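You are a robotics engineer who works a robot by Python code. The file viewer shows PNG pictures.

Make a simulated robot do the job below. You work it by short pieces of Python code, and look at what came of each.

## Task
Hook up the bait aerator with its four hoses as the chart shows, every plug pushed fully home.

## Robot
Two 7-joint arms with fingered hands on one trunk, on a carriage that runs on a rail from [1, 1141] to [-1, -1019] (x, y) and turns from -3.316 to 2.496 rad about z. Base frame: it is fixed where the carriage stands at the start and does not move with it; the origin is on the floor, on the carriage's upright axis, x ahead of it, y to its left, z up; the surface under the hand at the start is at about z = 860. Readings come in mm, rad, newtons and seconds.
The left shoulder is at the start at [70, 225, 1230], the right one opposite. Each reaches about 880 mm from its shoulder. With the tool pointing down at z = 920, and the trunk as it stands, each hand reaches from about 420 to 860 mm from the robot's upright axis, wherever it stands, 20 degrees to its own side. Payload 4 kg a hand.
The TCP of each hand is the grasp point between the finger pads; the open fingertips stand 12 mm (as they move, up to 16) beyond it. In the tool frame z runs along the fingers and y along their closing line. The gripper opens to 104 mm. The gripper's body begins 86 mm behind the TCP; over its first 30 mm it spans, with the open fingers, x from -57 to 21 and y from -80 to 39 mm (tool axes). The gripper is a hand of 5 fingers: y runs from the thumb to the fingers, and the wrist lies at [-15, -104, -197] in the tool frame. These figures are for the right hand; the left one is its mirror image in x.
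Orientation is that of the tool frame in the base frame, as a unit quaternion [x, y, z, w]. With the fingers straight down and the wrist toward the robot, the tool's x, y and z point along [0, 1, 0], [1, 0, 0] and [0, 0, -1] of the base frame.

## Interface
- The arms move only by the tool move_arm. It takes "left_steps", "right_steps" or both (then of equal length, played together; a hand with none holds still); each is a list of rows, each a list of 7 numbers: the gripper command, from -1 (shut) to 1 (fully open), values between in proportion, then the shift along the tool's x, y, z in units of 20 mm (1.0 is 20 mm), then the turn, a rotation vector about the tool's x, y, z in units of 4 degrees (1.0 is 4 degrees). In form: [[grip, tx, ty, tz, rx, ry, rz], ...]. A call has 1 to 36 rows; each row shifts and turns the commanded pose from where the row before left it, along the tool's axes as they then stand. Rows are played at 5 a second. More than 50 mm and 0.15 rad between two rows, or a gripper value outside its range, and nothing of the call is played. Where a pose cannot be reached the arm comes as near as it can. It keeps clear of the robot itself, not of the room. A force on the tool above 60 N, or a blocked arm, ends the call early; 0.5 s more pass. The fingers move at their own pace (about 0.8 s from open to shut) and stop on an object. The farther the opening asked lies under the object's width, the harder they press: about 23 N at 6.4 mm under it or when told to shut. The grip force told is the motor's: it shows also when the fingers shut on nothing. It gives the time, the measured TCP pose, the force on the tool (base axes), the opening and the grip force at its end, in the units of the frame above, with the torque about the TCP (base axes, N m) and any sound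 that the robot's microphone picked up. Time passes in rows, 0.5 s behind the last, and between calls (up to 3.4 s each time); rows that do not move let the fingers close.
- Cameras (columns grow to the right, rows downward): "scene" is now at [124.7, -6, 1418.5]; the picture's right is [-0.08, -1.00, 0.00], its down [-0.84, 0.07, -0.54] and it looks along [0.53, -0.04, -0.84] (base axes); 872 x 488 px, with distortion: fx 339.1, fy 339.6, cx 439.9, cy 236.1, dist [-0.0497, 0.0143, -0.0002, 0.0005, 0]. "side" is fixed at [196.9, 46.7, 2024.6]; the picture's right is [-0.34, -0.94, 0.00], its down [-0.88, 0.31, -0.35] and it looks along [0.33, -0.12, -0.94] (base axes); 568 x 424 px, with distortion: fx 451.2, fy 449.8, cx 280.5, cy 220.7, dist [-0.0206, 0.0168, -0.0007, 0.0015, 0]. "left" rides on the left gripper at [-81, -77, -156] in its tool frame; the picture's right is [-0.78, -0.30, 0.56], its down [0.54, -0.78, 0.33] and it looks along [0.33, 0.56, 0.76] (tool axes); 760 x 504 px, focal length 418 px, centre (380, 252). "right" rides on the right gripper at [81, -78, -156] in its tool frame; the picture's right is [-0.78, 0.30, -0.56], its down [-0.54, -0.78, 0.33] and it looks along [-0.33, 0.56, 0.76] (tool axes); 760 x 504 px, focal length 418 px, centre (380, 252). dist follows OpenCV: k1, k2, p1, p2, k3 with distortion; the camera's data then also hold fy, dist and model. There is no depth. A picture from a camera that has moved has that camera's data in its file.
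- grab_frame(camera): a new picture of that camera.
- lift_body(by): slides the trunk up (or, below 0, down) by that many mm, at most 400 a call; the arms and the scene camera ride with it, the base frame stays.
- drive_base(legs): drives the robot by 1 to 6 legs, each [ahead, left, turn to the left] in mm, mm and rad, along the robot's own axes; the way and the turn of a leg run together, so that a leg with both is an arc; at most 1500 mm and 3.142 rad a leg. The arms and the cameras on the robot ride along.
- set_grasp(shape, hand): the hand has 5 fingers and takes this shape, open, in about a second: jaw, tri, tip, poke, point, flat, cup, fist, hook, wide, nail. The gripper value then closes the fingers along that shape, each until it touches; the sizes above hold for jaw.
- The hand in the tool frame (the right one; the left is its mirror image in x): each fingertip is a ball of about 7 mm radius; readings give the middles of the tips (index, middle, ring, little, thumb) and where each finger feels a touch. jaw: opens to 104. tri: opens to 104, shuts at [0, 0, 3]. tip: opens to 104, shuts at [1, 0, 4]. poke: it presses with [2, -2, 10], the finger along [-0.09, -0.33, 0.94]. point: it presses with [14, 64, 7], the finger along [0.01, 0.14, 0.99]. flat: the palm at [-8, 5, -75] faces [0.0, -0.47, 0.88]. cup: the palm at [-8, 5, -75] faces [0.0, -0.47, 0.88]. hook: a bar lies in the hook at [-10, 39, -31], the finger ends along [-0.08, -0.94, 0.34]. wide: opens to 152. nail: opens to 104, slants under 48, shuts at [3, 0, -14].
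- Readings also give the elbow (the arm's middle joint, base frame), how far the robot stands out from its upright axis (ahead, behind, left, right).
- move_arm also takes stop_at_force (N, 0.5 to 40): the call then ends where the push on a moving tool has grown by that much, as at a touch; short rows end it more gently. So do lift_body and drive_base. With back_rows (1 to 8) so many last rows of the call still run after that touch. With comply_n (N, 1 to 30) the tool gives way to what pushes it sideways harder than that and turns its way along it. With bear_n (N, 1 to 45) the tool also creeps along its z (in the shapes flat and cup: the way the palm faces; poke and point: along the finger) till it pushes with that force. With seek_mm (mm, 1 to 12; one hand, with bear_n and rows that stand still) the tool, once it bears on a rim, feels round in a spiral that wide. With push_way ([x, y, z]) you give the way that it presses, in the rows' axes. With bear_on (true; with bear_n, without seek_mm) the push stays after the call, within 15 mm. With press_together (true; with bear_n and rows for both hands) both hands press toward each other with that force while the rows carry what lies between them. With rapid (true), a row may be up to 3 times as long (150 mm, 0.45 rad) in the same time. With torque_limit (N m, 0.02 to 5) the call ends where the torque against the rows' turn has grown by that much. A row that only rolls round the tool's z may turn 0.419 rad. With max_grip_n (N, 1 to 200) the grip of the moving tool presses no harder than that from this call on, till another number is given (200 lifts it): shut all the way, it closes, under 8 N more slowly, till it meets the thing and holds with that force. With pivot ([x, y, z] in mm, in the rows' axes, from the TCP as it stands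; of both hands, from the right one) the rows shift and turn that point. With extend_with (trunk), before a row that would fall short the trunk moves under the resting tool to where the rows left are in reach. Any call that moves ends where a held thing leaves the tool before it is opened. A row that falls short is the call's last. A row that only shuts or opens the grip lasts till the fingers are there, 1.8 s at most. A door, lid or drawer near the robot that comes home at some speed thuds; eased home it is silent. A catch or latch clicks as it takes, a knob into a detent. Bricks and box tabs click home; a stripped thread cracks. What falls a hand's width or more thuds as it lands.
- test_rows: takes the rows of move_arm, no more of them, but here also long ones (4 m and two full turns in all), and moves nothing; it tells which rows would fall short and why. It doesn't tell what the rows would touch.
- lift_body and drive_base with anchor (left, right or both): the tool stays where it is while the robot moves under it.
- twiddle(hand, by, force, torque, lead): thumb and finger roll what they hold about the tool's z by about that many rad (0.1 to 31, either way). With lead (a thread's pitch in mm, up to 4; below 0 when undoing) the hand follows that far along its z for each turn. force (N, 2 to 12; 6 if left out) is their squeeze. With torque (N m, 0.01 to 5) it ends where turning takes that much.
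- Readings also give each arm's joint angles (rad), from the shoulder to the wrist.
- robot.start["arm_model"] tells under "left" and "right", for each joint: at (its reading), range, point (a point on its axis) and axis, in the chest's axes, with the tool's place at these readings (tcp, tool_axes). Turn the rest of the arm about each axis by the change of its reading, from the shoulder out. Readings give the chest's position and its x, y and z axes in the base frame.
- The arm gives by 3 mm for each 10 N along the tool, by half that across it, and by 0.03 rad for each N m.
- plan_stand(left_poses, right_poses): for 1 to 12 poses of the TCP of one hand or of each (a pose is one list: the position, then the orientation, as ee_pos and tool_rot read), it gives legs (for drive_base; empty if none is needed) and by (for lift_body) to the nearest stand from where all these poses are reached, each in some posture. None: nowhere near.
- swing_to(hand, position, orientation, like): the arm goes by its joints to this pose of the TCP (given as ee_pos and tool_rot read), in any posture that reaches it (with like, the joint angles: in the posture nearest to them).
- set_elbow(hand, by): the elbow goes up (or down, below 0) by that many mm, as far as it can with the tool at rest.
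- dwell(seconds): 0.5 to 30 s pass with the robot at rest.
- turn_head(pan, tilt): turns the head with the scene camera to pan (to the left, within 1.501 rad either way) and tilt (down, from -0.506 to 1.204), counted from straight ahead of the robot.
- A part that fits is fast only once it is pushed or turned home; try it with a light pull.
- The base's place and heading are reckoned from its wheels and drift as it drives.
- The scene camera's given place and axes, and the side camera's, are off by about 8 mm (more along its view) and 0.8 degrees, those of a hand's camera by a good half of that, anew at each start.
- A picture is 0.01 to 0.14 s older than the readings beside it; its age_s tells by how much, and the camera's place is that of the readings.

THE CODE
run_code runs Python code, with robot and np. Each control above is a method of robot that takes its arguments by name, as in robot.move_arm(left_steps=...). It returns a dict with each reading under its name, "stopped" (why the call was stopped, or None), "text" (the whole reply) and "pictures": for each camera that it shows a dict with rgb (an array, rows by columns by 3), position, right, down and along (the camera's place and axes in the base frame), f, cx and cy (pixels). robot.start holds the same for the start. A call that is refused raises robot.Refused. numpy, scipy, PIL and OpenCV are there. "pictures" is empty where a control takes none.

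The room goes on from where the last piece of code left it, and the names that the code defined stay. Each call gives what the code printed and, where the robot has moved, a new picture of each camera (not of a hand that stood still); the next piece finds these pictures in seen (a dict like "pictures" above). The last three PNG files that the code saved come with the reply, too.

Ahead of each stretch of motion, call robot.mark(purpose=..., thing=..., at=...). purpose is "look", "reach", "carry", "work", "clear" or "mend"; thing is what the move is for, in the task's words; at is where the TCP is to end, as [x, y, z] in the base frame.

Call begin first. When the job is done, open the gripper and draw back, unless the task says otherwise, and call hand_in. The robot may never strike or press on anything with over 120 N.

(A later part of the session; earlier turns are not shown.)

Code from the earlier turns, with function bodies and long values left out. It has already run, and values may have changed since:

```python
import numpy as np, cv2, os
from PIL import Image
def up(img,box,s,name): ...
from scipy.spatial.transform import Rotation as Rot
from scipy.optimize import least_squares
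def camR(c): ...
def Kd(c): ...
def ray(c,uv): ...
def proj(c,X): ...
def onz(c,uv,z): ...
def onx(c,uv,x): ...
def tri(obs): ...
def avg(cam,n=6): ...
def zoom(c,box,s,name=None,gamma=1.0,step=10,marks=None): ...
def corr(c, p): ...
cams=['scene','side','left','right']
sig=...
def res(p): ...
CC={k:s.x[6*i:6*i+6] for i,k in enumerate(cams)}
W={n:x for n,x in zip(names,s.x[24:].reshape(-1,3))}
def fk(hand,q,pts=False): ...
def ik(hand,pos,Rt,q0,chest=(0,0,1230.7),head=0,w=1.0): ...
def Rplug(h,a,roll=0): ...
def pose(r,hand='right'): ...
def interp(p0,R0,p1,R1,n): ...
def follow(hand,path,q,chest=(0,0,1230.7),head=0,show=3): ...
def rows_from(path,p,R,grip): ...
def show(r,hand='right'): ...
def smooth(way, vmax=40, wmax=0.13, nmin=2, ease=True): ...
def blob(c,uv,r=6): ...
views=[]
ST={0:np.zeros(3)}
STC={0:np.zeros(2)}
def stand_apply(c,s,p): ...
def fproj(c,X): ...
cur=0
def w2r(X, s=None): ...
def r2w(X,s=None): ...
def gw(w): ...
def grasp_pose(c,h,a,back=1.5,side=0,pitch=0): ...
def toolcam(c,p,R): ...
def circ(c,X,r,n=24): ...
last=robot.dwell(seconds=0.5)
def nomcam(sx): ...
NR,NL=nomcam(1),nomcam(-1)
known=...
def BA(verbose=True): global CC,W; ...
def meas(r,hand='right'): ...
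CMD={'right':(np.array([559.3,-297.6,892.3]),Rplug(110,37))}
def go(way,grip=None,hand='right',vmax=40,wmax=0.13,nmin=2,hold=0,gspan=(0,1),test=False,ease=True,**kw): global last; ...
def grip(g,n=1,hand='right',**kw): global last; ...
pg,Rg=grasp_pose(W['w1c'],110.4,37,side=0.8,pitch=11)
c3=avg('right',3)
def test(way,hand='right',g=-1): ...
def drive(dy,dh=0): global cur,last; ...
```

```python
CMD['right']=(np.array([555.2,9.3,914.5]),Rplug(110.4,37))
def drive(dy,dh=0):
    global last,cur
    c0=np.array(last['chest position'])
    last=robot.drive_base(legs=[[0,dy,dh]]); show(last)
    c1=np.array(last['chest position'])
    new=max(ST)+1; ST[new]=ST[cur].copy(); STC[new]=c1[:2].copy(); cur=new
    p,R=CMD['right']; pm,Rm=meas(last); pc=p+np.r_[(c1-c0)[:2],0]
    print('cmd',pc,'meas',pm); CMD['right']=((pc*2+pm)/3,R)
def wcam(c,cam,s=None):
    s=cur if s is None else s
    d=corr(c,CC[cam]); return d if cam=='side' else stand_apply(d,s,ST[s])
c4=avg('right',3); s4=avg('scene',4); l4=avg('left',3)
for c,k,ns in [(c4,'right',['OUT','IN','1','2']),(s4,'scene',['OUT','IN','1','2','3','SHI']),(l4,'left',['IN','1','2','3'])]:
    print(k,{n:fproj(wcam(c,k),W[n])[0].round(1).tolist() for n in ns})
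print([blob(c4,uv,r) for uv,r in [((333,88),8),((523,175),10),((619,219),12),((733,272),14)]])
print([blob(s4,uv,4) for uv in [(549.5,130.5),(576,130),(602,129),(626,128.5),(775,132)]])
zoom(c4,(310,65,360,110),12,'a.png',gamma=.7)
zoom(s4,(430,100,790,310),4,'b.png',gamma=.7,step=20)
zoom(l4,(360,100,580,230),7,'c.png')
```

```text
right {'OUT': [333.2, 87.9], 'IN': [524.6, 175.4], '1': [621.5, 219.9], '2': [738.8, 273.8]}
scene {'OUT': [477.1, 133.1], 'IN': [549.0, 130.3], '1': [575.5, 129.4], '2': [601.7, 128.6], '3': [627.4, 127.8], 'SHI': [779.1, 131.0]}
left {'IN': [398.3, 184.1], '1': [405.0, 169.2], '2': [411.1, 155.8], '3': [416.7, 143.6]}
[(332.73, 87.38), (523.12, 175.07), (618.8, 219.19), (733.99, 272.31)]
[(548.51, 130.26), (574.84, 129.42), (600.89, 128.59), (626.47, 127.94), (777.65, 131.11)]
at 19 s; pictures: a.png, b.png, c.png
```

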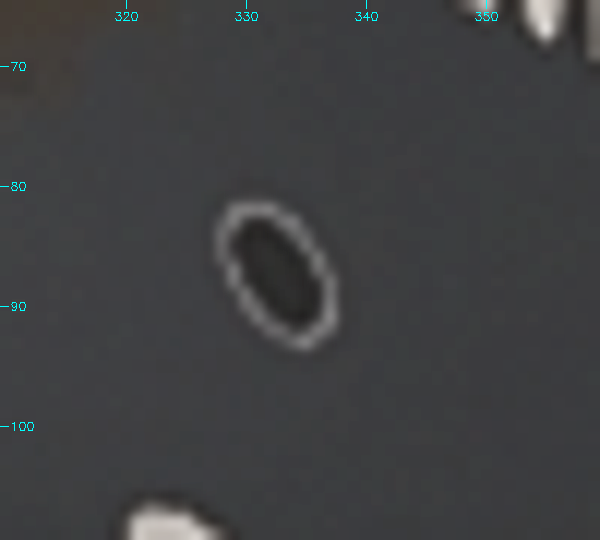

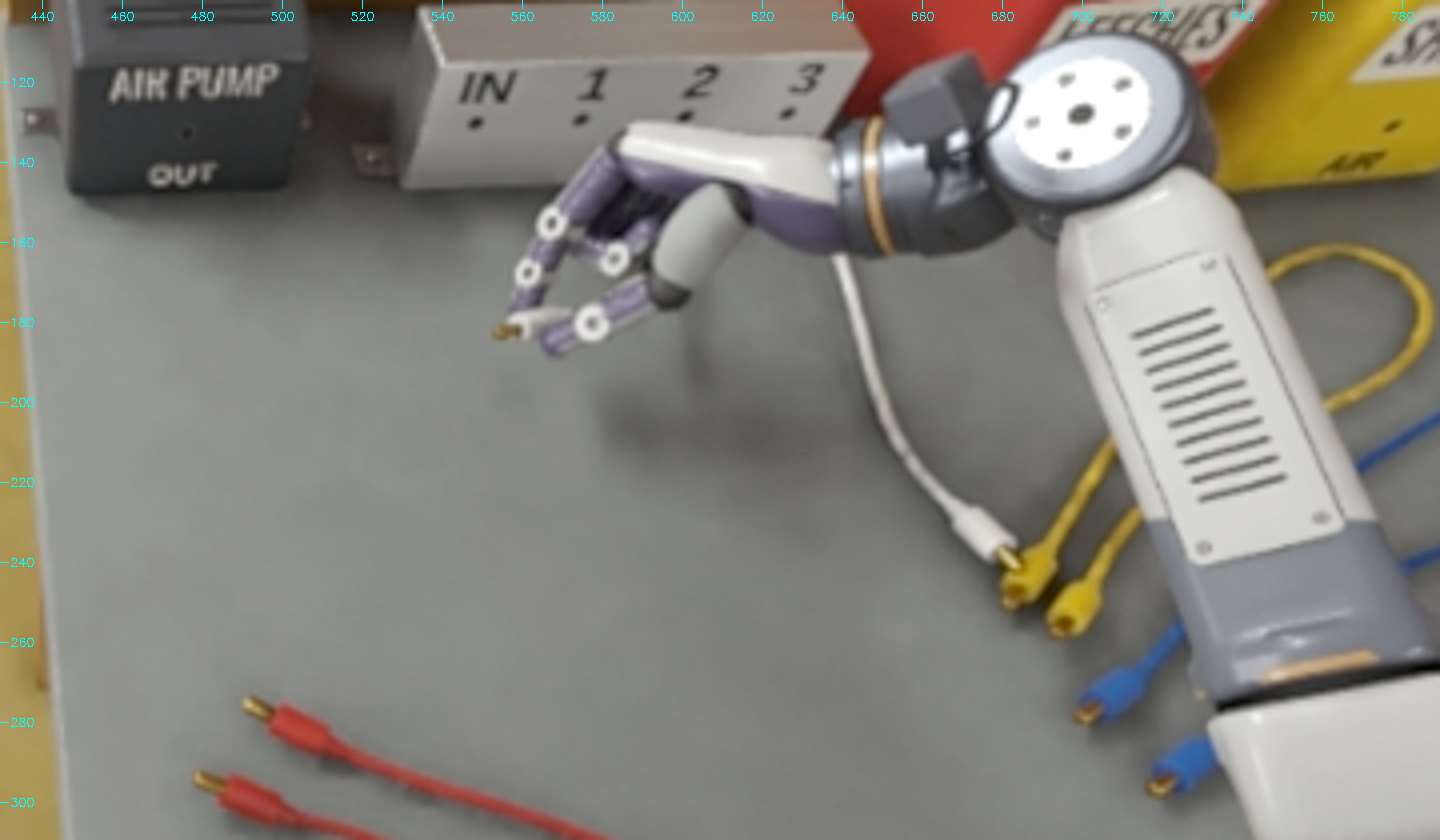

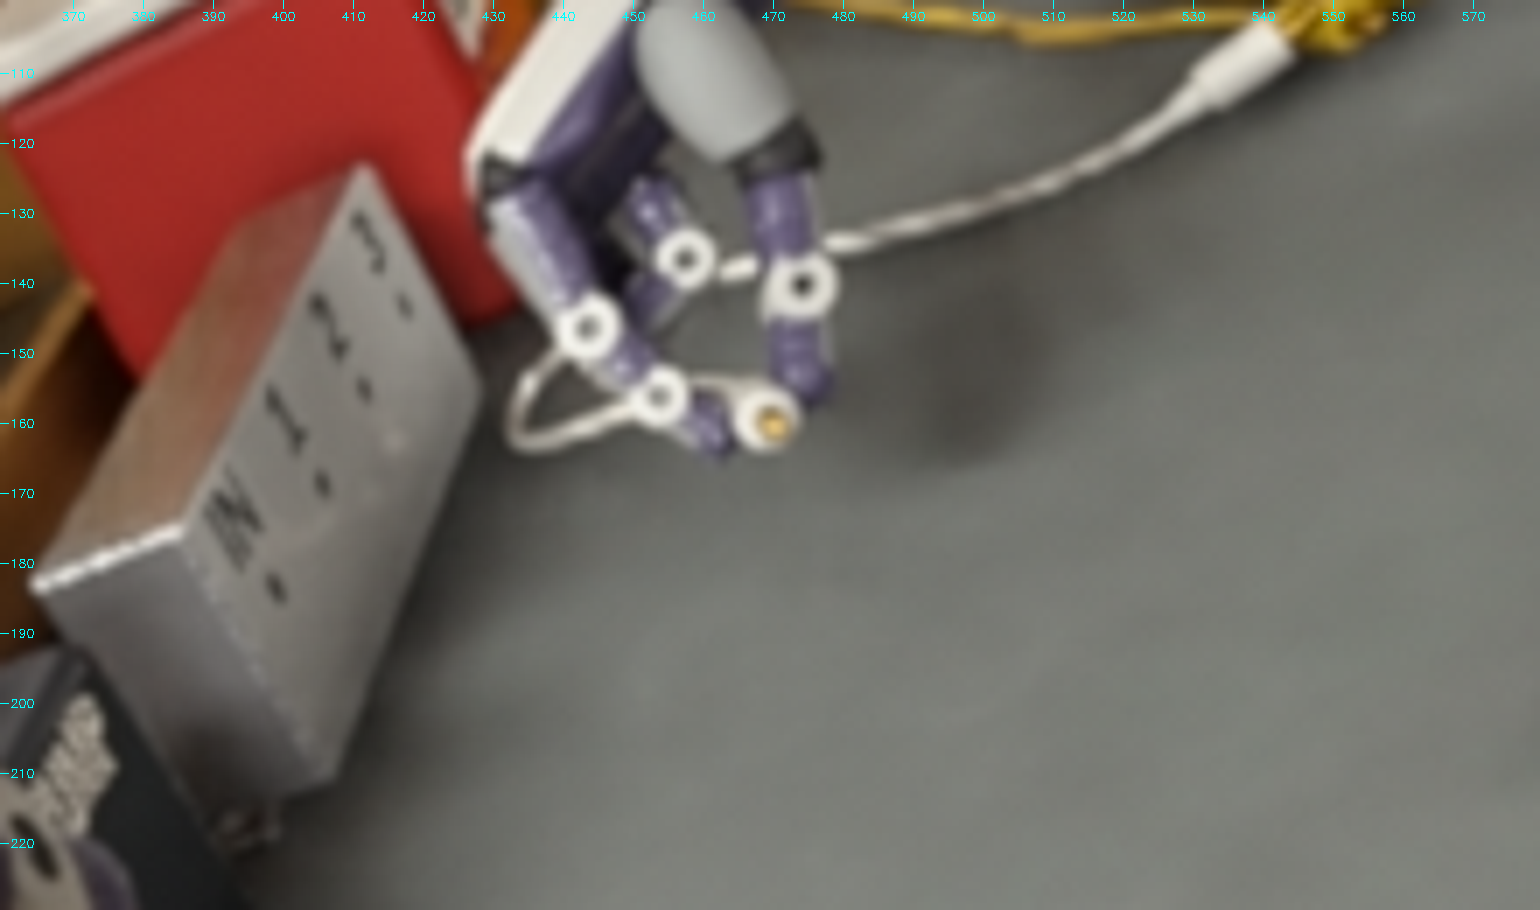

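```python
from scipy.ndimage import map_coordinates, gaussian_filter
views.append(dict(cam='right',c=c4,obs={'OUT':(332.6,87.4),'IN':(523.12,175.07),'1':(618.8,219.19),'2':(733.99,272.31)},stand=1))
views.append(dict(cam='scene',c=s4,obs={'OUT':(476.4,132.8),'IN':(548.51,130.26),'1':(574.84,129.42),'2':(600.89,128.59),'3':(626.47,127.94),'SHI':(777.65,131.11),'r1tip':(491,275.3),'r2tip':(478.3,293.7),'b1tip':(700.5,279.3),'b2tip':(718.3,296.7)},stand=1))
views.append(dict(cam='left',c=l4,obs={n:blob(l4,uv,3) for n,uv in {'IN':(399,183.7),'1':(405.6,168.8),'2':(411.6,155.1),'3':(417.5,143.2)}.items()},stand=1))
BA()
print({n:W[n].round(1).tolist() for n in ['OUT','IN','1','2','3','LEE','SHI','CHU']})
DIM=dict(D=15.5,L=24.,d=7.,l=14.)
def contour(c,F,d,dim):
    # returns list of 3D contour points, with 3D tangent and part id
    o=np.array(c['position']); R_,r_,L,l=dim['D']/2,dim['d']/2,dim['L'],dim['l']
    v=o-F; w=v-(v@d)*d; dist=np.linalg.norm(w); e1=w/dist; e2=np.cross(d,e1); P=[];T=[];I=[]
    for rad,s0,s1,n,pid in [(R_,-L+1.5,-1.5,14,0),(r_,2,l-r_,8,1)]:
        ca=rad/dist; sa=np.sqrt(1-ca*ca)
        for sg in (1,-1):
            for s in np.linspace(s0,s1,n): P.append(F+s*d+rad*(ca*e1+sg*sa*e2));T.append(d);I.append(pid)
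    for s,pid in [(0,2),(-L,3)]:
        for t in np.linspace(-1.2,1.2,11): P.append(F+s*d+R_*(np.cos(t)*e1+np.sin(t)*e2));T.append(-np.sin(t)*e1+np.cos(t)*e2);I.append(pid)
    C=F+(l-r_)*d; n=(o-C)/np.linalg.norm(o-C); a=d-(d@n)*n; a/=np.linalg.norm(a); b=np.cross(n,a)
    for t in np.linspace(-1.3,1.3,9): P.append(C+r_*(np.cos(t)*a+np.sin(t)*b));T.append(-np.sin(t)*a+np.cos(t)*b);I.append(4)
    return np.array(P),np.array(T),np.array(I)
def edges(c,img,P,T,rng):
    u=fproj(c,P); t=fproj(c,P+0.1*T)-u; t/=np.linalg.norm(t,axis=1,keepdims=True); n=np.c_[-t[:,1],t[:,0]]
    s=np.arange(-rng-.5,rng+.51,.25); E=[];Sg=[]
    for ui,ni,ti in zip(u,n,t):
        pr=0
        for k in (-1,0,1):
            q=ui+s[:,None]*ni+k*ti
            pr=pr+np.array([map_coordinates(img[...,ch],[q[:,1],q[:,0]],order=1) for ch in range(3)])/3
        g=np.linalg.norm(pr[:,4:]-pr[:,:-4],axis=0); ss=s[2:-2]; j=np.argmax(g*np.exp(-(ss/(1.5*rng))**2)); lo,hi=max(j-3,0),min(j+4,len(g)); w=np.clip(g[lo:hi]-.5*g[j],0,None)+1e-9
        E.append(ui+ni*(w@ss[lo:hi])/w.sum()); Sg.append(g[j])
    return np.array(E),n,np.array(Sg)
def dirv(y,p): return np.array([np.cos(y)*np.cos(p),np.sin(y)*np.cos(p),np.sin(p)])
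def fitplug(cs,F0,y0,p0,prior=None,dim=None,freedim=False,masks=None,rngs=(4,3,2,1.5,1.5)):
    dim=dict(DIM if dim is None else dim); ims=[gaussian_filter(c['rgb'].astype(float),(.5,.5,0)) for c in cs]
    x=np.r_[F0,y0,p0]; ks=['D','L','d','l']
    if freedim: x=np.r_[x,[dim[k] for k in ks]]
    dm=lambda x: dict(zip(ks,x[5:])) if freedim else dim
    for rng in rngs:
        dat=[]
        for j,(c,im) in enumerate(zip(cs,ims)):
            P,T,I=contour(c,x[:3],dirv(*x[3:5]),dm(x)); E,n,Sg=edges(c,im,P,T,rng)
            ok=Sg>10
            if masks and masks[j] is not None: ok&=masks[j](fproj(c,P))
            dat.append((E,n,ok))
        def f(x):
            r=[]
            for c,(E,n,ok) in zip(cs,dat):
                P,T,I=contour(c,x[:3],dirv(*x[3:5]),dm(x)); r.append((((fproj(c,P)-E)*n).sum(1)/0.5)[ok])
            if prior: r.append(prior(x))
            return np.concatenate(r)
        x=least_squares(f,x,loss='soft_l1',x_scale=np.r_[1,1,1,.05,.05,np.ones(len(x)-5)]).x
    return x,dat,dm(x)
def plugpic(c,x,dat,dim,name=None,s=8,half=60):
    P,T,I=contour(c,x[:3],dirv(*x[3:5]),dim); u=fproj(c,P); m=u.mean(0).astype(int)
    return zoom(c,(m[0]-half,m[1]-half*2//3,m[0]+half,m[1]+half*2//3),s,name,marks=u[dat[2]])
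# dimensions from the free white plug in two earlier views
cs=[dict(views[4]['cc']),dict(views[6]['cc'])]
d=W['w2tip']-W['w2c']; d/=np.linalg.norm(d)
x,dat,dm=fitplug(cs,W['w2c']+12*d,np.arctan2(d[1],d[0]),np.arcsin(d[2]),freedim=True)
print(x[:3],np.degrees(x[3:5]),dm)
Image.fromarray(np.vstack([plugpic(c,x,dd,dm) for c,dd in zip(cs,dat)])).save('a.png')
```

```text
scene [-4.75 -0.73  9.01] [-0.45 -0.12 -0.71]
side [ 0.42 -0.96  4.7 ] [ 0.13 -0.39  0.27]
left [-2.77 -2.56 -4.51] [-0.32  0.06  0.2 ]
right [-0.8  -7.16 -3.11] [-0.04  0.17 -0.13]
stands {0: [0.0, 0.0, 0.0], 1: [-0.64, -0.21, -0.04]}
scene rms 0.31 max 0.70 [0.19 0.1  0.28] [-0.03  0.03 -0.  ]
side rms 0.37 max 0.80 [ 0.01 -0.01  0.03] [ 0.01 -0.01  0.01]
left rms 0.30 max 0.57 [ 0.15  0.25 -0.27] [-0.    0.05  0.06]
right rms 0.29 max 0.79 [ 0.14  0.22 -0.71] [-0.01 -0.01  0.02]
right rms 0.21 max 0.41 [-0.06 -0.29  0.33] [0.02 0.03 0.03]
left rms 0.39 max 0.90 [ 0.18 -0.07  0.19] [-0.02  0.05 -0.02]
right rms 0.22 max 0.44 [ 0.07 -0.15  1.3 ] [-0. -0. -0.]
right rms 0.09 max 0.14 [ 0.09 -0.17 -0.3 ] [ 0.03 -0.01 -0.04]
right rms 0.09 max 0.12 [ 0.02  0.06 -0.46] [-0.02  0.05 -0.01]
scene rms 0.23 max 0.62 [-0.05 -0.03 -0.08] [-0.01  0.02 -0.03]
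left rms 0.18 max 0.27 [-0.18  0.2   0.03] [-0.06 -0.07 -0.01]
known [('right', [-2.2, 0.8]), ('right', [0.2, -3.4]), ('right', [-0.4, -1.0]), ('right', [1.6, 1.5]), ('left', [-0.2, -1.3]), ('left', [-0.6, -0.4]), ('scene', [-0.2, 0.3]), ('scene', [-0.6, -0.6])]
{'OUT': [700.8, 171.1, 908.4], 'IN': [700.9, 11.2, 908.5], '1': [700.8, -48.7, 908.4], '2': [700.8, -108.7, 908.4], '3': [700.7, -168.6, 908.4], 'LEE': [685.6, -331.0, 907.6], 'SHI': [676.0, -524.1, 907.7], 'CHU': [668.2, -711.6, 907.6]}
[ 523.85 -277.13  868.8 ] [108.6   13.57] {'D': np.float64(15.026510180433208), 'L': np.float64(24.226454273898778), 'd': np.float64(4.699866918430945), 'l': np.float64(13.66873012198938)}
at 19 s; pictures: a.png
```

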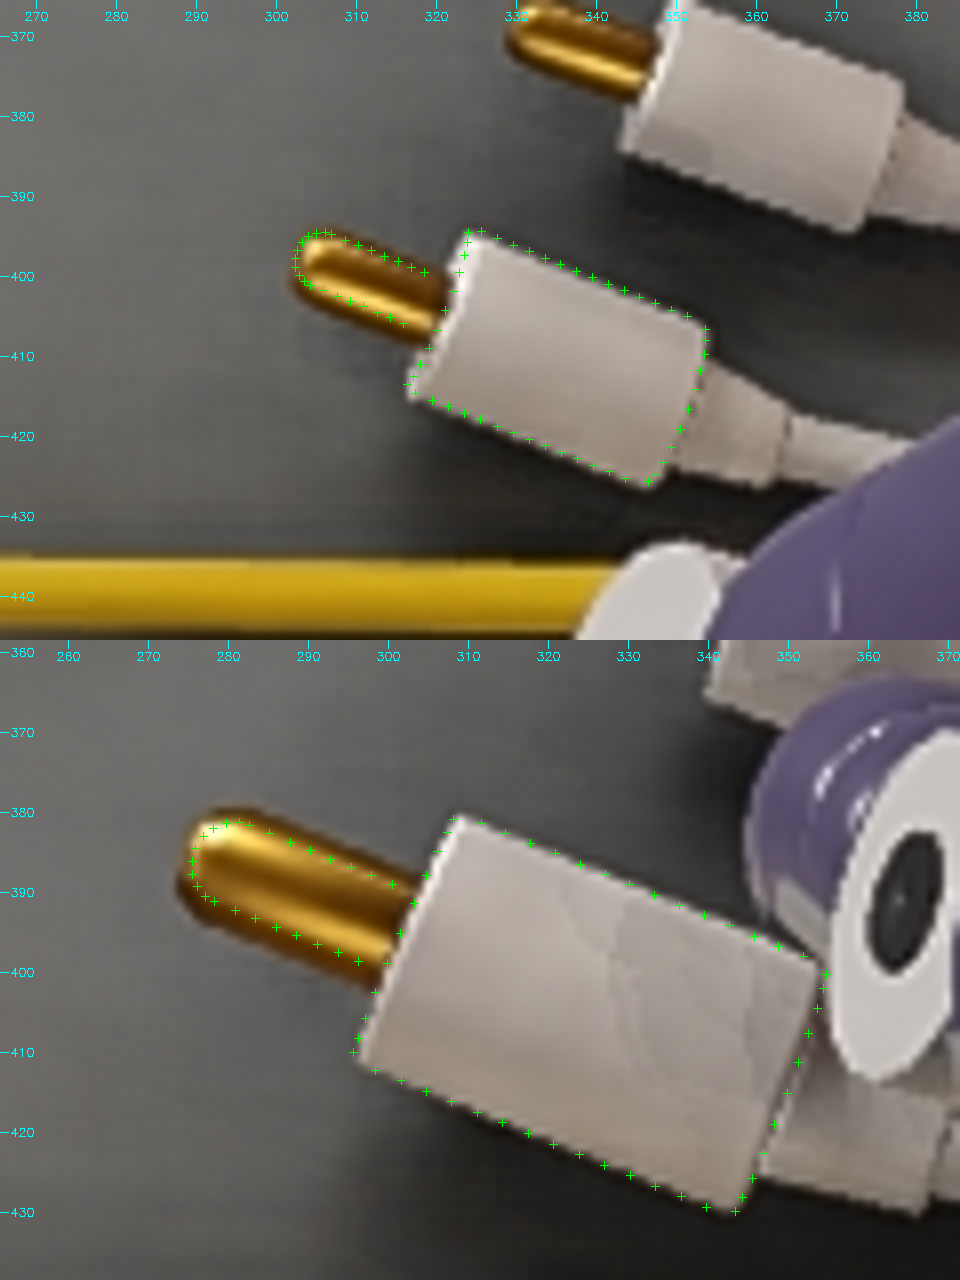

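```python
def fitplug(cs,F0,y0,p0,prior=None,dim=None,freedim=False,masks=None,rngs=(4,3,2,1.5,1.5),parts=None):
    dim=dict(DIM if dim is None else dim); ims=[gaussian_filter(c['rgb'].astype(float),(.5,.5,0)) for c in cs]
    brs=[np.repeat((120*(im[...,0]-im[...,2])/(im[...,0]+im[...,2]+25))[...,None],3,2) for im in ims]
    x=np.r_[F0,y0,p0]; ks=['D','L','d','l']
    if freedim: x=np.r_[x,[dim[k] for k in ks]]
    dm=lambda x: dict(zip(ks,x[5:])) if freedim else dim
    for rng in rngs:
        dat=[]
        for j,(c,im,br) in enumerate(zip(cs,ims,brs)):
            P,T,I=contour(c,x[:3],dirv(*x[3:5]),dm(x)); E,n,Sg=edges(c,im,P,T,rng)
            m=(I==1)|(I==4); E[m],_,Sg[m]=edges(c,br,P[m],T[m],rng)
            ok=Sg>10
            if parts is not None: ok&=np.isin(I,parts)
            if masks and masks[j] is not None: ok&=masks[j](fproj(c,P))
            dat.append((E,n,ok))
        def f(x):
            r=[]
            for c,(E,n,ok) in zip(cs,dat):
                P,T,I=contour(c,x[:3],dirv(*x[3:5]),dm(x)); r.append((((fproj(c,P)-E)*n).sum(1)/0.5)[ok])
            if prior: r.append(prior(x))
            return np.concatenate(r)
        x=least_squares(f,x,loss='soft_l1',x_scale=np.r_[1,1,1,.05,.05,np.ones(len(x)-5)]).x
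    return x,dat,dm(x)
DIM=dict(D=15.,L=24.2,d=6.6,l=14.5)
x,dat,dm=fitplug(cs,W['w2c']+12*d,np.arctan2(d[1],d[0]),np.arcsin(d[2]),freedim=True)
print(x[:3],np.degrees(x[3:5]),dm)
pics=[plugpic(cs[1],x,dat[1],dm)]
DIM={k:float(v) for k,v in dm.items()}
import re
def touch(r,hand='right'):
    for l in r['text'].split('\n'):
        if l.startswith(hand+'_touch'):
            return [np.array(eval(m)) for m in re.findall(r'\[[-\d\., ]+\]',l)]
    return []
def tcam(c):
    d=corr(NR,CC['right']); d['rgb']=c['rgb']; return d
def held(c,mid,x0=None,wy=0.5,rngs=(6,4,3,2,1.5,1.5)):
    tc=tcam(c); mid=np.array(mid,float)
    def prior(x):
        d=dirv(*x[3:5]); v=mid-x[:3]; v-=(v@d)*d; return np.r_[v/wy,x[3]/0.03]
    mask=lambda u:((u[:,0]-365)**2+(u[:,1]-370)**2>20**2)&~((u[:,0]>365)&(u[:,1]>355))
    if x0 is None: x0=np.r_[mid+13*dirv(0,.42),0,.42]
    x,dat,dm=fitplug([tc],x0[:3],x0[3],x0[4],prior=prior,masks=[mask],rngs=rngs)
    d=dirv(*x[3:5]); tip=x[:3]+DIM['l']*d
    print('held: face',x[:3],'yaw,tilt',np.degrees(x[3:5]),'tip',tip,'face ahead of pinch %.1f'%((x[:3]-mid)@d))
    return x,tip,d,plugpic(tc,x,dat[0],dm)
xh,tipT,dT,pic=held(c4,[0.6,-0.6,3.9]); pics.append(pic)
Image.fromarray(np.vstack(pics)).save('a.png')
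p,R=CMD['right']; tw=r2w(p+R@tipT)
print('tip in left',fproj(views[-1]['cc'],tw),'scene',fproj(views[-2]['cc'],tw))
```

```text
[ 523.91 -277.07  867.86] [108.63  11.59] {'D': np.float64(15.058626495698872), 'L': np.float64(24.236469567489134), 'd': np.float64(6.732782340555372), 'l': np.float64(14.040140685571979)}
held: face [12.33  1.1  13.31] yaw,tilt [-0.52 22.16] tip [25.33  0.98 18.61] face ahead of pinch 14.4
tip in left [[471.01 159.84]] scene [[554.97 183.16]]
at 19 s; pictures: a.png
```

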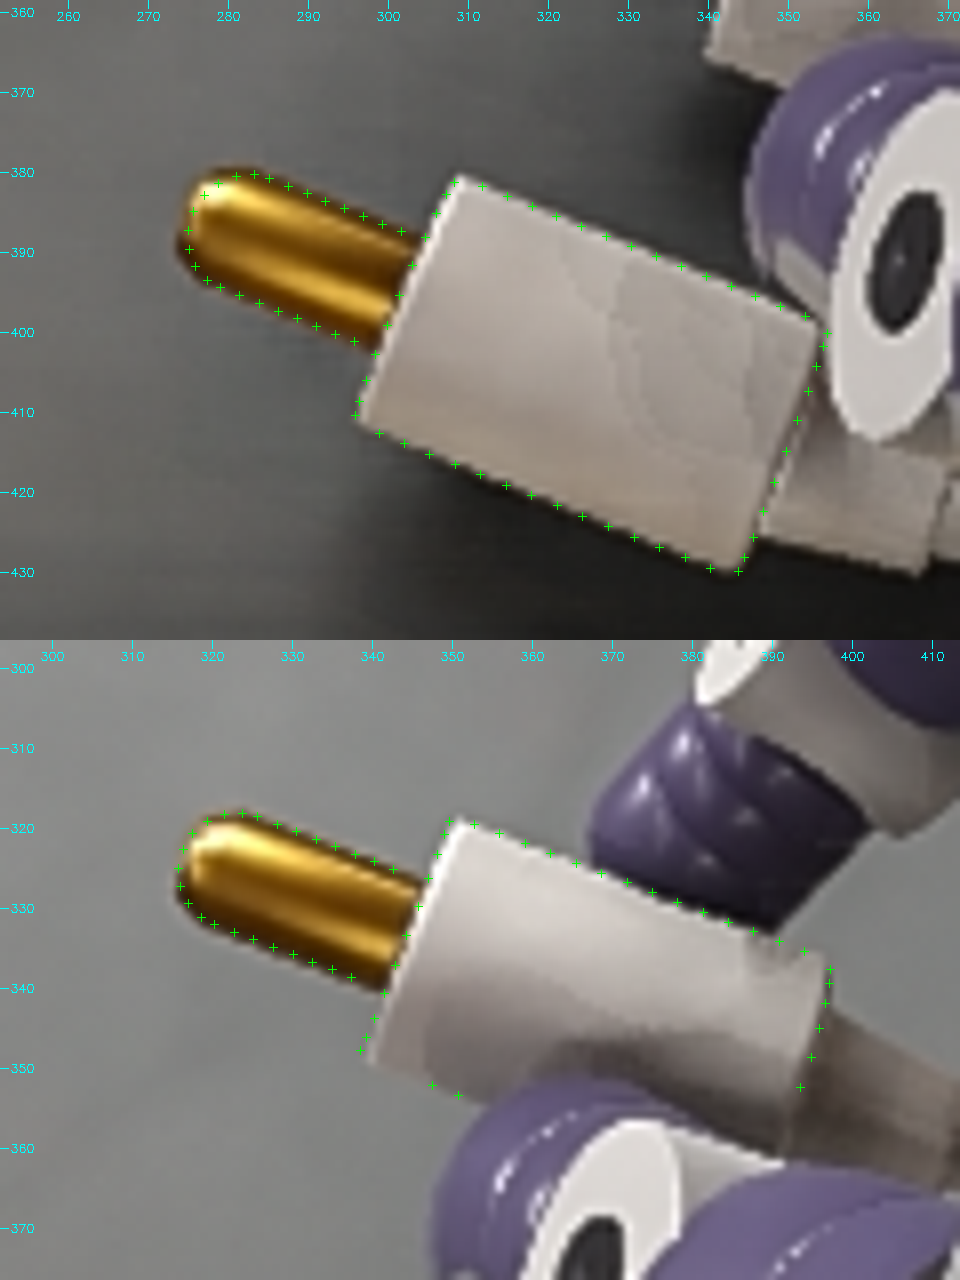

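```python
DIM=dict(D=14.8,L=23.9,d=6.7,l=14.0)
for wy in (0.1,0.5):
    xh,tipT,dT,pic=held(c4,[0.6,-0.6,3.9],wy=wy)
    p,R=CMD['right']; C=r2w(p+R@(tipT-3.3*dT))
    print('ball in left',fproj(views[-1]['cc'],C),'scene',fproj(views[-2]['cc'],C))
def ovl(c,x,s=16,half=22,p=None,R=None):
    if p is None: p,R=CMD['right']
    F=r2w(p+R@x[:3]); d=r2w(p+R@(x[:3]+dirv(*x[3:5])))-F
    P,T,I=contour(c,F,d,DIM); u=fproj(c,P); m=u.mean(0).astype(int)
    return zoom(c,(m[0]-half,m[1]-half,m[0]+half,m[1]+half),s,marks=u[(I==1)|(I==4)|(I==2)][::2])
xh,tipT,dT,pic=held(c4,[0.6,-0.6,3.9],wy=0.1)
Image.fromarray(np.hstack([ovl(views[-1]['cc'],xh),ovl(views[-2]['cc'],xh)])).save('a.png')
print(meas(last)[0],CMD['right'][0],last['right_ee_pos'])
```

```text
held: face [13.54 -0.37  9.85] yaw,tilt [ 0.65 24.61] tip [26.27 -0.23 15.68] face ahead of pinch 14.2
ball in left [[470.62 157.63]] scene [[557.49 182.18]]
held: face [12.99  0.34 11.47] yaw,tilt [-0.18 23.22] tip [25.85  0.3  16.99] face ahead of pinch 14.4
ball in left [[470.68 158.55]] scene [[556.9  182.52]]
held: face [13.54 -0.37  9.85] yaw,tilt [ 0.65 24.61] tip [26.27 -0.23 15.68] face ahead of pinch 14.2
[555.94  11.57 914.3 ] [555.2   9.3 914.5] [555.0, 10.0, 914.9]
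at 19 s; pictures: a.png
```

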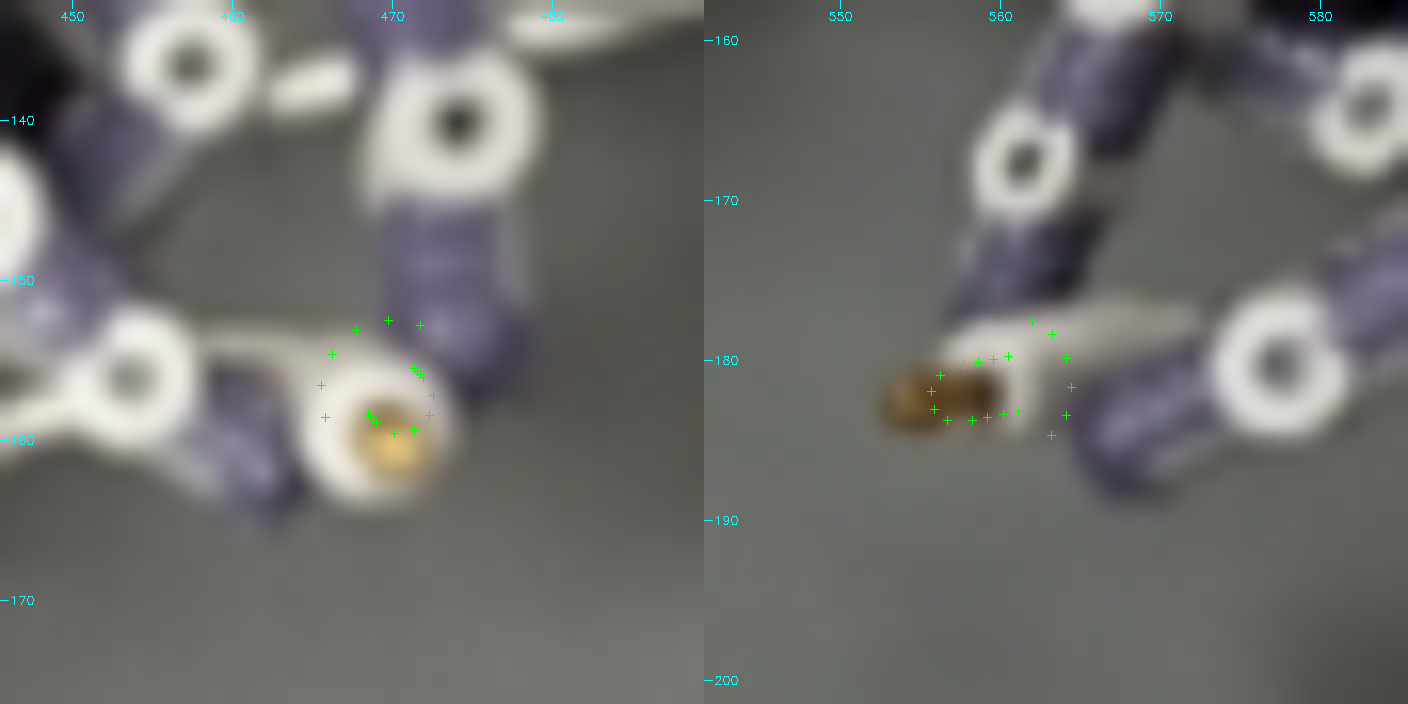

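```python
ballT=tipT-3.35*dT
tc=corr(NR,CC['right']); ub=fproj(tc,ballT)[0]; print(ballT,ub)
views[-3]['obs']['h1']=tuple(ub); views[-2]['obs']['h1']=(554.8,182.6); views[-1]['obs']['h1']=(469.8,159.8)
extra=[]
def ex_tool(j,name,Xt,sg):
    def g(p,X,ix,camof):
        c=camof(p,j); Xc=camR(c)@(X[ix[name]]-c['position']); t=corr(NR,p[18:24])
        return (t['position']+np.linalg.inv(camR(t))@Xc-Xt)/sg
    return g
extra.append(ex_tool(len(views)-3,'h1',ballT.copy(),1.0))
extra.append(lambda p,X,ix,camof: np.array([X[ix['mBRF'],2]-860.3,X[ix['mBLF'],2]-860.3,X[ix['w1c'],2]-869.9,X[ix['w2c'],2]-869.9,X[ix['y1c'],2]-868.4])/1.0)
def BA(verbose=True):
    global W,CC
    cnt={}
    for v in views:
        for n in v['obs']: cnt[n]=cnt.get(n,0)+1
    nm=[n for n in cnt if cnt[n]>=2]; ix={n:i for i,n in enumerate(nm)}
    for n in nm:
        if n not in W: W[n]=tri([(wcam(v['c'],v['cam'],v['stand']),v['obs'][n]) for v in views if n in v['obs']])[0]
    sts=sorted(ST); nv=len(views)
    x0=np.r_[np.concatenate([CC[k] for k in cams]),np.concatenate([ST[s] for s in sts]),np.concatenate([v.get('d',np.zeros(6)) for v in views]),np.concatenate([W[n] for n in nm])]
    a=24;b=a+3*len(sts);cI=b+6*nv
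    vs=np.array([.7,.7,.7,.0016,.0016,.0016]); cache={}
    def camof(p,j):
        v=views[j]; i=cams.index(v['cam']); si=sts.index(v['stand'])
        q=p[6*i:6*i+6]+p[b+6*j:b+6*j+6]; key=(q.tobytes(),p[a+3*si:a+3*si+3].tobytes())
        if j in cache and cache[j][0]==key: return cache[j][1]
        c=corr(v['c'],q)
        if v['cam']!='side': c=stand_apply(c,v['stand'],p[a+3*si:a+3*si+3])
        cache[j]=(key,c); return c
    pre=[]
    for v in views:
        ns=[n for n in v['obs'] if n in ix]
        pre.append(([ix[n] for n in ns],np.array([v['obs'][n] for n in ns]),np.array([0.25 if n in ('IN','1','2','3','OUT','LEE','SHI','CHU') else 0.4 if n[0]=='h' and n[1].isdigit() else 0.7 for n in ns])[:,None]))
    def f(p):
        X=p[cI:].reshape(-1,3); r=[]
        for j,(ii,uv,sg) in enumerate(pre):
            r.append(((fproj(camof(p,j),X[ii])-uv)/sg).ravel()); r.append(p[b+6*j:b+6*j+6]/vs)
        for k,c,Xk,uv,sg in known:
            i=cams.index(k); r.append((fproj(corr(c,p[6*i:6*i+6]),np.array(Xk))[0]-uv)/sg)
        for i,k in enumerate(cams): r.append(p[6*i:6*i+6]/sig[k])
        for i,s_ in enumerate(sts): r.append(p[a+3*i:a+3*i+3]/([.01,.01,1e-5] if s_==0 else [2,6,.005]))
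        zs=np.array([X[ix[n],2] for n in ('IN','1','2','3','OUT')]); r.append((zs-zs.mean())/0.1)
        H=np.array([X[ix[n]] for n in ('IN','1','2','3')]); r.append(np.diff(H,2,axis=0).ravel()/0.1)
        zs=np.array([X[ix[n],2] for n in ('LEE','SHI','CHU')]); r.append((zs-zs.mean())/0.2)
        for g in extra: r.append(g(p,X,ix,camof))
        return np.concatenate(r)
    def rho(z):
        out=np.empty((3,len(z))); t=1+z/4; out[0]=8*(t**.5-1); out[1]=t**-.5; out[2]=-t**-1.5/8; return out
    s=least_squares(f,x0,x_scale='jac',loss=rho,max_nfev=12); p=s.x
    CC={k:p[6*i:6*i+6] for i,k in enumerate(cams)}
    for i,s_ in enumerate(sts): ST[s_]=p[a+3*i:a+3*i+3]
    for j,v in enumerate(views): v['d']=p[b+6*j:b+6*j+6]; v['cc']=camof(p,j)
    for n in nm: W[n]=p[cI+3*ix[n]:cI+3*ix[n]+3]
    if verbose:
        for k in cams: print(k,CC[k][:3],np.degrees(CC[k][3:]))
        print('stands',{s_:(ST[s_]*[1,1,57.3]).round(2).tolist() for s_ in sts})
        for v in views[-6:]:
            e=[np.linalg.norm(fproj(v['cc'],W[n])[0]-uv) for n,uv in v['obs'].items() if n in ix]
            print(v['cam'],'rms %.2f max %.2f'%(np.sqrt(np.mean(np.square(e))),max(e)),v['d'][:3],np.degrees(v['d'][3:]))
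        print('known',[(fproj(corr(c,CC[k]),np.array(Xk))[0]-uv).round(1).tolist() for k,c,Xk,uv,sg in known])
        print('extra',[g(p,p[cI:].reshape(-1,3),ix,camof).round(1).tolist() for g in extra])
        print({n:W[n].round(1).tolist() for n in ['OUT','IN','1','2','3','LEE','SHI','CHU']})
BA()
DIM=dict(D=14.9,L=24,d=6.7,l=14.0)
for wy in (0.1,0.5): xh,tipT,dT,pic=held(c4,[0.6,-0.6,3.9],wy=wy)
```

```text
[23.22 -0.27 14.28] [323.23 325.37]
scene [-4.68 -0.9   8.39] [-0.46 -0.1  -0.71]
side [ 0.19 -0.82  4.06] [ 0.14 -0.37  0.27]
left [-2.79 -2.48 -4.95] [-0.28  0.06  0.19]
right [-0.9  -7.35 -3.96] [-0.06  0.19 -0.12]
stands {0: [0.0, 0.0, 0.0], 1: [-0.47, -0.11, -0.03]}
left rms 0.39 max 0.92 [ 0.17 -0.2   0.35] [-0.01  0.04 -0.03]
right rms 0.22 max 0.42 [-0.   -0.24  1.43] [ 0.   -0.01  0.  ]
right rms 0.08 max 0.12 [ 0.03 -0.22 -0.38] [ 0.02 -0.02 -0.04]
right rms 0.07 max 0.11 [-0.05  0.14 -0.43] [-0.02  0.05 -0.01]
scene rms 0.24 max 0.62 [-0.   -0.1  -0.09] [-0.01  0.02 -0.02]
left rms 0.17 max 0.25 [-0.18  0.23  0.01] [-0.05 -0.06 -0.01]
known [[-2.3, 1.0], [0.5, -4.2], [-0.4, -1.0], [1.7, 1.2], [-0.1, -1.0], [-0.5, -0.3], [-0.2, 0.5], [-0.5, -0.5]]
extra [[-0.1, 0.2, 0.6], [0.4, 0.0, -0.6, 0.2, -0.4]]
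{'OUT': [700.5, 170.8, 909.1], 'IN': [700.7, 11.1, 909.1], '1': [700.6, -48.9, 909.1], '2': [700.6, -108.8, 909.1], '3': [700.5, -168.8, 909.1], 'LEE': [685.3, -331.1, 908.4], 'SHI': [675.7, -524.3, 908.5], 'CHU': [667.9, -711.9, 908.4]}
held: face [13.68 -0.47  9.8 ] yaw,tilt [ 0.44 24.16] tip [26.45 -0.37 15.53] face ahead of pinch 14.4
held: face [13.13  0.24 11.45] yaw,tilt [-0.31 22.73] tip [26.04  0.17 16.86] face ahead of pinch 14.5
at 19 s; pictures: none, as the robot has not moved
```

```python
def Rins(dT,h,pitch=0,roll=0):
    d=dirv(np.radians(h)-ST[cur][2],np.radians(pitch)); y=np.cross(d,[0,0,1]); y/=np.linalg.norm(y); y=Rot.from_rotvec(d*np.radians(roll)).apply(y)
    yt=np.array([0,1.,0]); yt=yt-(yt@dT)*dT; yt/=np.linalg.norm(yt)
    return np.c_[d,y,np.cross(d,y)]@np.c_[dT,yt,np.cross(dT,yt)].T
def ins_pose(sock,h,gap,tipT,dT):
    R=Rins(dT,h); return w2r(W[sock]-gap*dirv(np.radians(h),0))-R@tipT,R
xh,tipT,dT,pic=held(c4,[0.6,-0.6,3.9],wy=0.25)
pi,Ri=ins_pose('IN',0,14,tipT,dT); print(pi)
robot.mark(purpose='carry',thing='white hose plug to IN',at=pi.tolist())
go([([575,22,925],Rplug(60,31)),(pi+[-30,3,4],Rplug(8,25)),(pi,Ri)],vmax=25,wmax=0.11)
```

```text
held: face [13.61 -0.38 10.01] yaw,tilt [ 0.36 24.03] tip [26.39 -0.3  15.71] face ahead of pinch 14.4
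[656.8   11.1  912.74]
t 23.7 stopped None | pos [657.7  14.5 912.5] | F [-0.2, -0.3, 0.0] T [-0.01, 0.03, 0.0] | w 8.1 gf 12.9 | q [0.614, 0.145, -0.323, 1.475, -0.433, -1.785, 1.784] elb [283.4, 26.0, 965.2] base [-5.5, 295.1, 0.001] chest [0.0, 293.2, 1231.7]
   >> right joints allow a turn about the tool's z of: [1.92, -2.269]
   meas [658.1  14.3 911.9] err [ 1.3  3.2 -0.8] [-0.05  0.01  0.04]
at 24 s; pictures: scene, right, side
```

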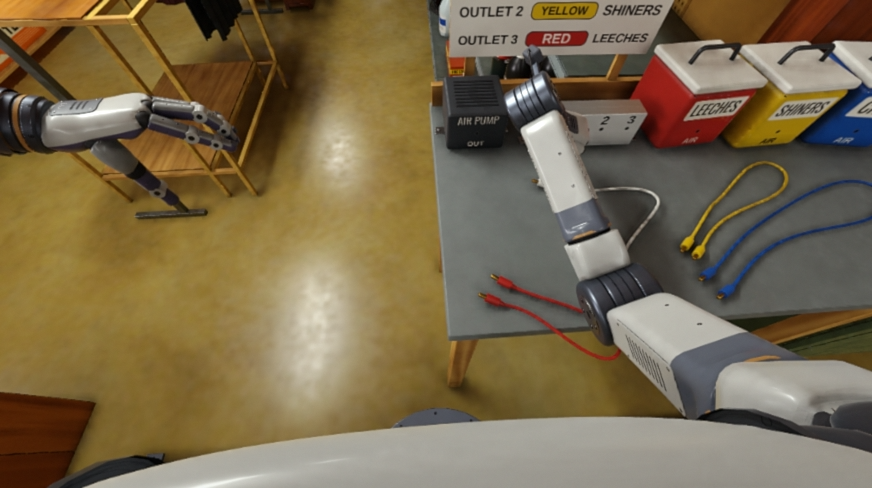

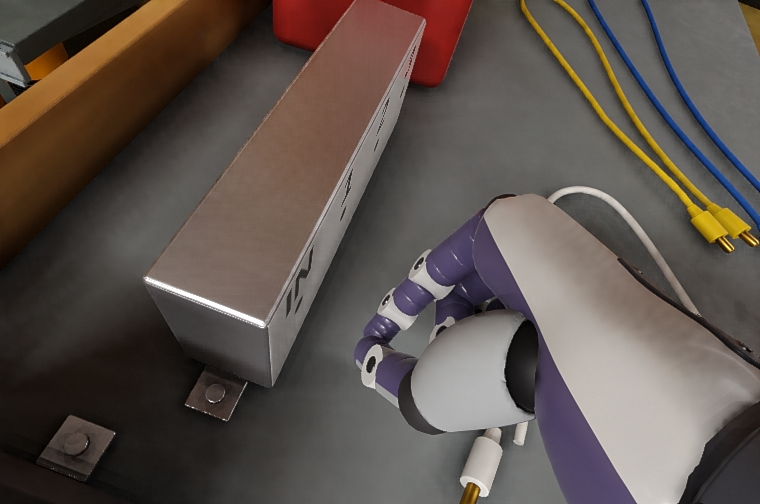

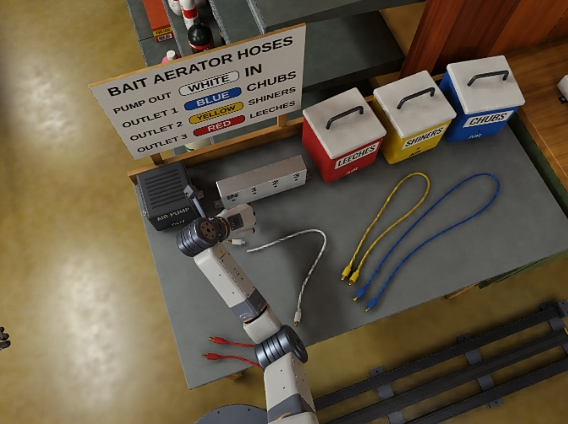

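```python
print(last['text'])
c5=avg('right',3); sd5=avg('side',5); l5=avg('left',4); s5=avg('scene',4)
zoom(c5,(430,390,570,504),9,'a.png')
zoom(sd5,(210,200,350,340),9,'b.png')
Image.fromarray(l5['rgb']).save('c.png')
```

```text
time_s: 23.7
left_ee_pos: [450.0, 583.5, 1088.9]
left_tool_rot: [0.951, 0.168, -0.045, 0.254]
left_ft_force: [-0.4, 0.0, -0.3]
left_torque: [0.03, 0.0, 0.01]
left_grip_width: 103.9
left_grip_force: 0.1
left_shape: jaw
left_fingertips: [[-6.3, 58.6, 3.2], [11.1, 59.0, 4.4], [28.0, 60.8, -0.1], [42.4, 57.8, -19.1], [-0.5, -59.1, 1.6]]
left_joint angles: [1.309, 1.477, -1.353, 1.806, 2.639, -1.054, -1.171]
left_elbow: [120.2, 854.0, 1224.4]
right_ee_pos: [657.7, 14.5, 912.5]
right_tool_rot: [0.978, 0.004, 0.208, 0.0]
right_ft_force: [-0.2, -0.3, 0.0]
right_torque: [-0.01, 0.03, 0.0]
right_grip_width: 8.1
right_grip_force: 12.9
right_shape: tip
right_fingertips: [[1.9, 4.8, 2.1], [-8.5, -2.0, -57.8], [-25.0, -3.8, -65.9], [-36.1, -5.1, -71.6], [2.0, -6.1, 1.7]]
right_joint angles: [0.614, 0.145, -0.323, 1.475, -0.433, -1.785, 1.784]
right_elbow: [283.4, 26.0, 965.2]
right joints allow a turn about the tool's z of: [1.92, -2.269]
trunk travel left (down, up): [-725.0, 215.0]
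robot x, y, heading: [-5.5, 295.1, 0.001]
stands out: [671.0, 228.0, 1068.0, 1533.0]
chest position: [0.0, 293.2, 1231.7]
chest axes: [[1.0, 0.0013, 0.0002], [-0.0013, 1.0, 0.0001], [-0.0002, -0.0001, 1.0]]
head pan, tilt: [-0.08, 1.005]
at 24 s; pictures: a.png, b.png, c.png
```

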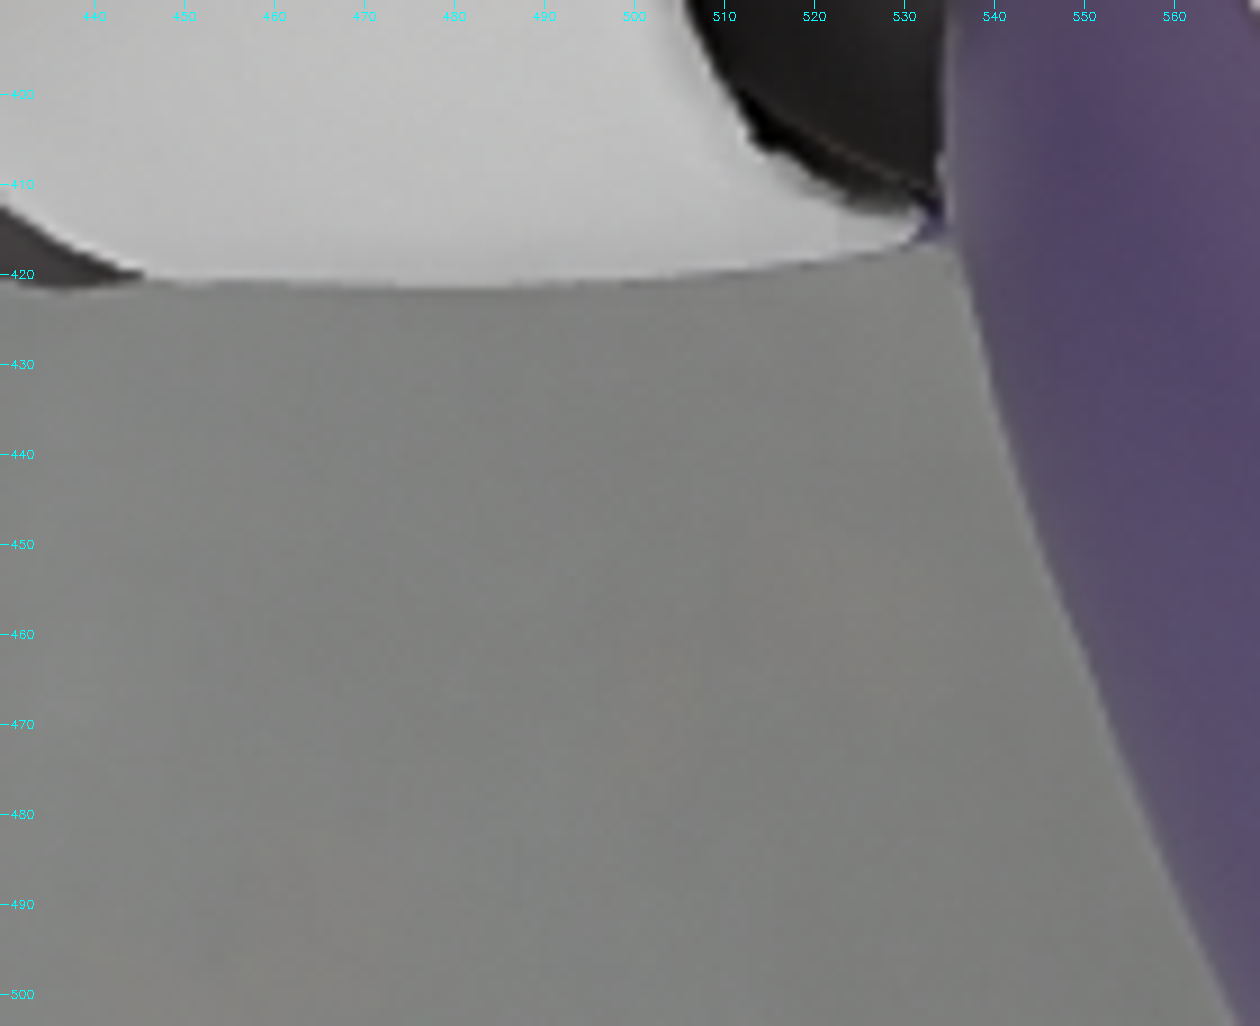

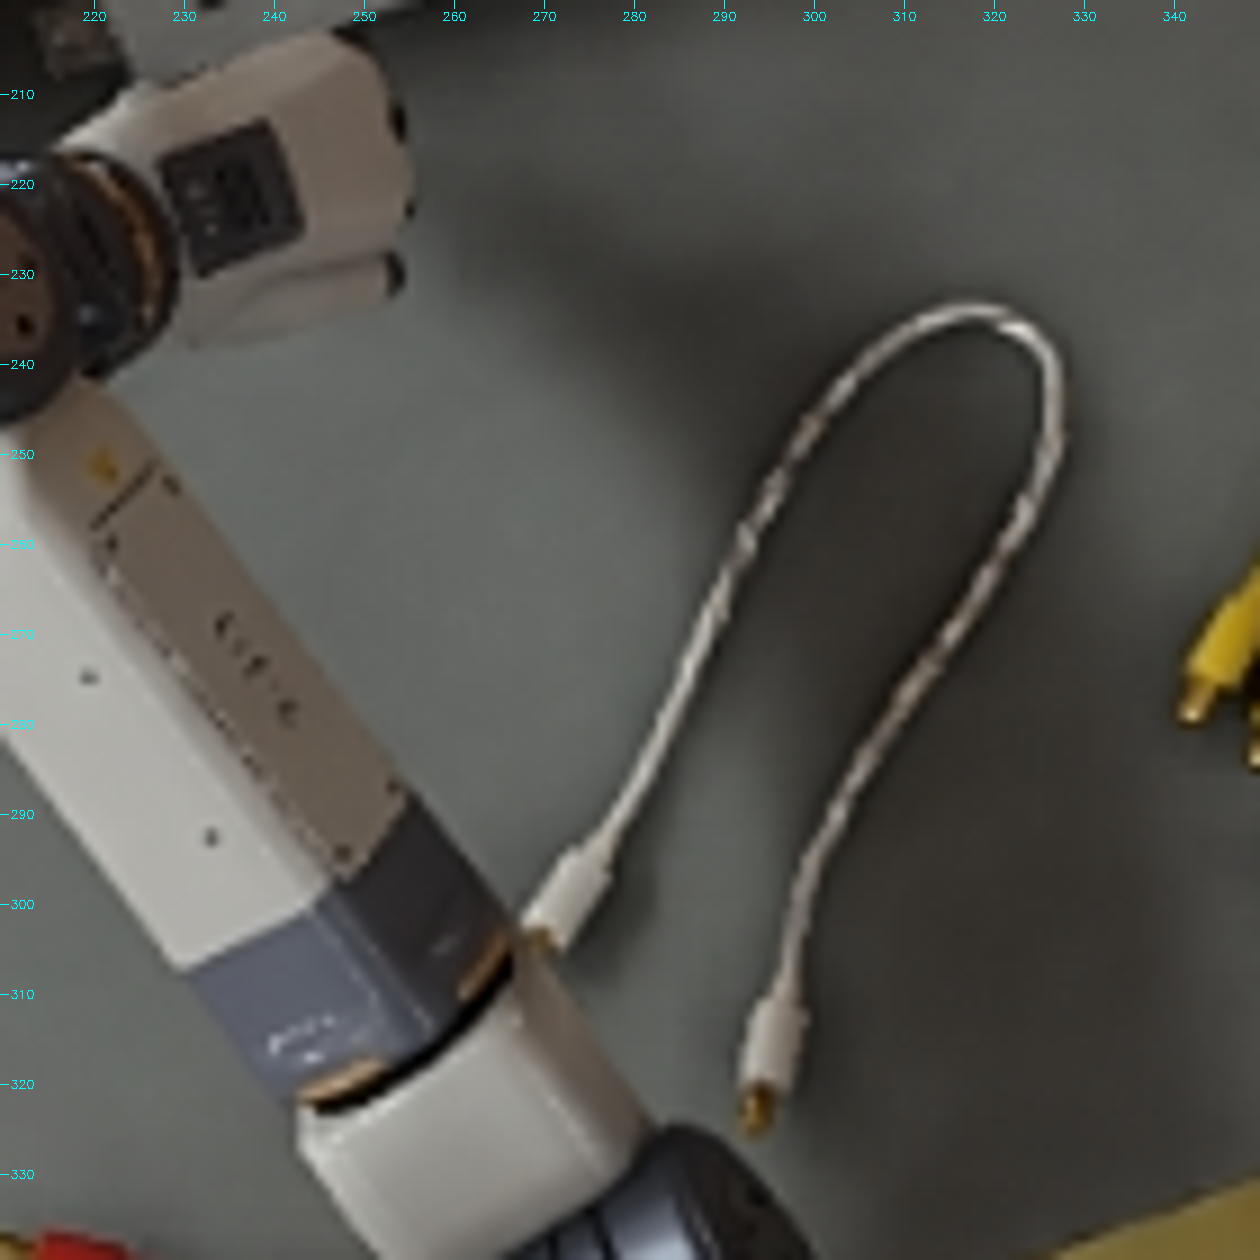

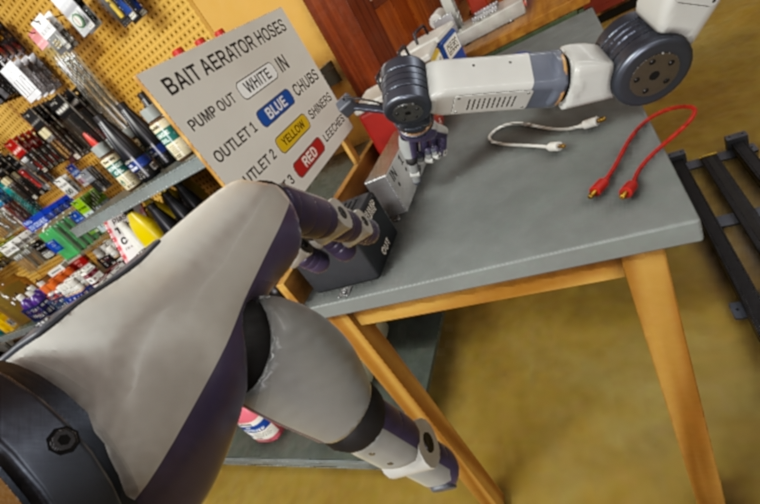

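```python
from scipy.interpolate import splprep, splev
from scipy.optimize import minimize
import matplotlib; matplotlib.use('Agg'); import matplotlib.pyplot as plt
```

```text
Traceback (most recent call last):
  File "code29", line 4, in <module>
    import matplotlib; matplotlib.use('Agg'); import matplotlib.pyplot as plt
    ^^^^^^^^^^^^^^^^^
ModuleNotFoundError: No module named 'matplotlib'
at 24 s; pictures: none, as the robot has not moved
```

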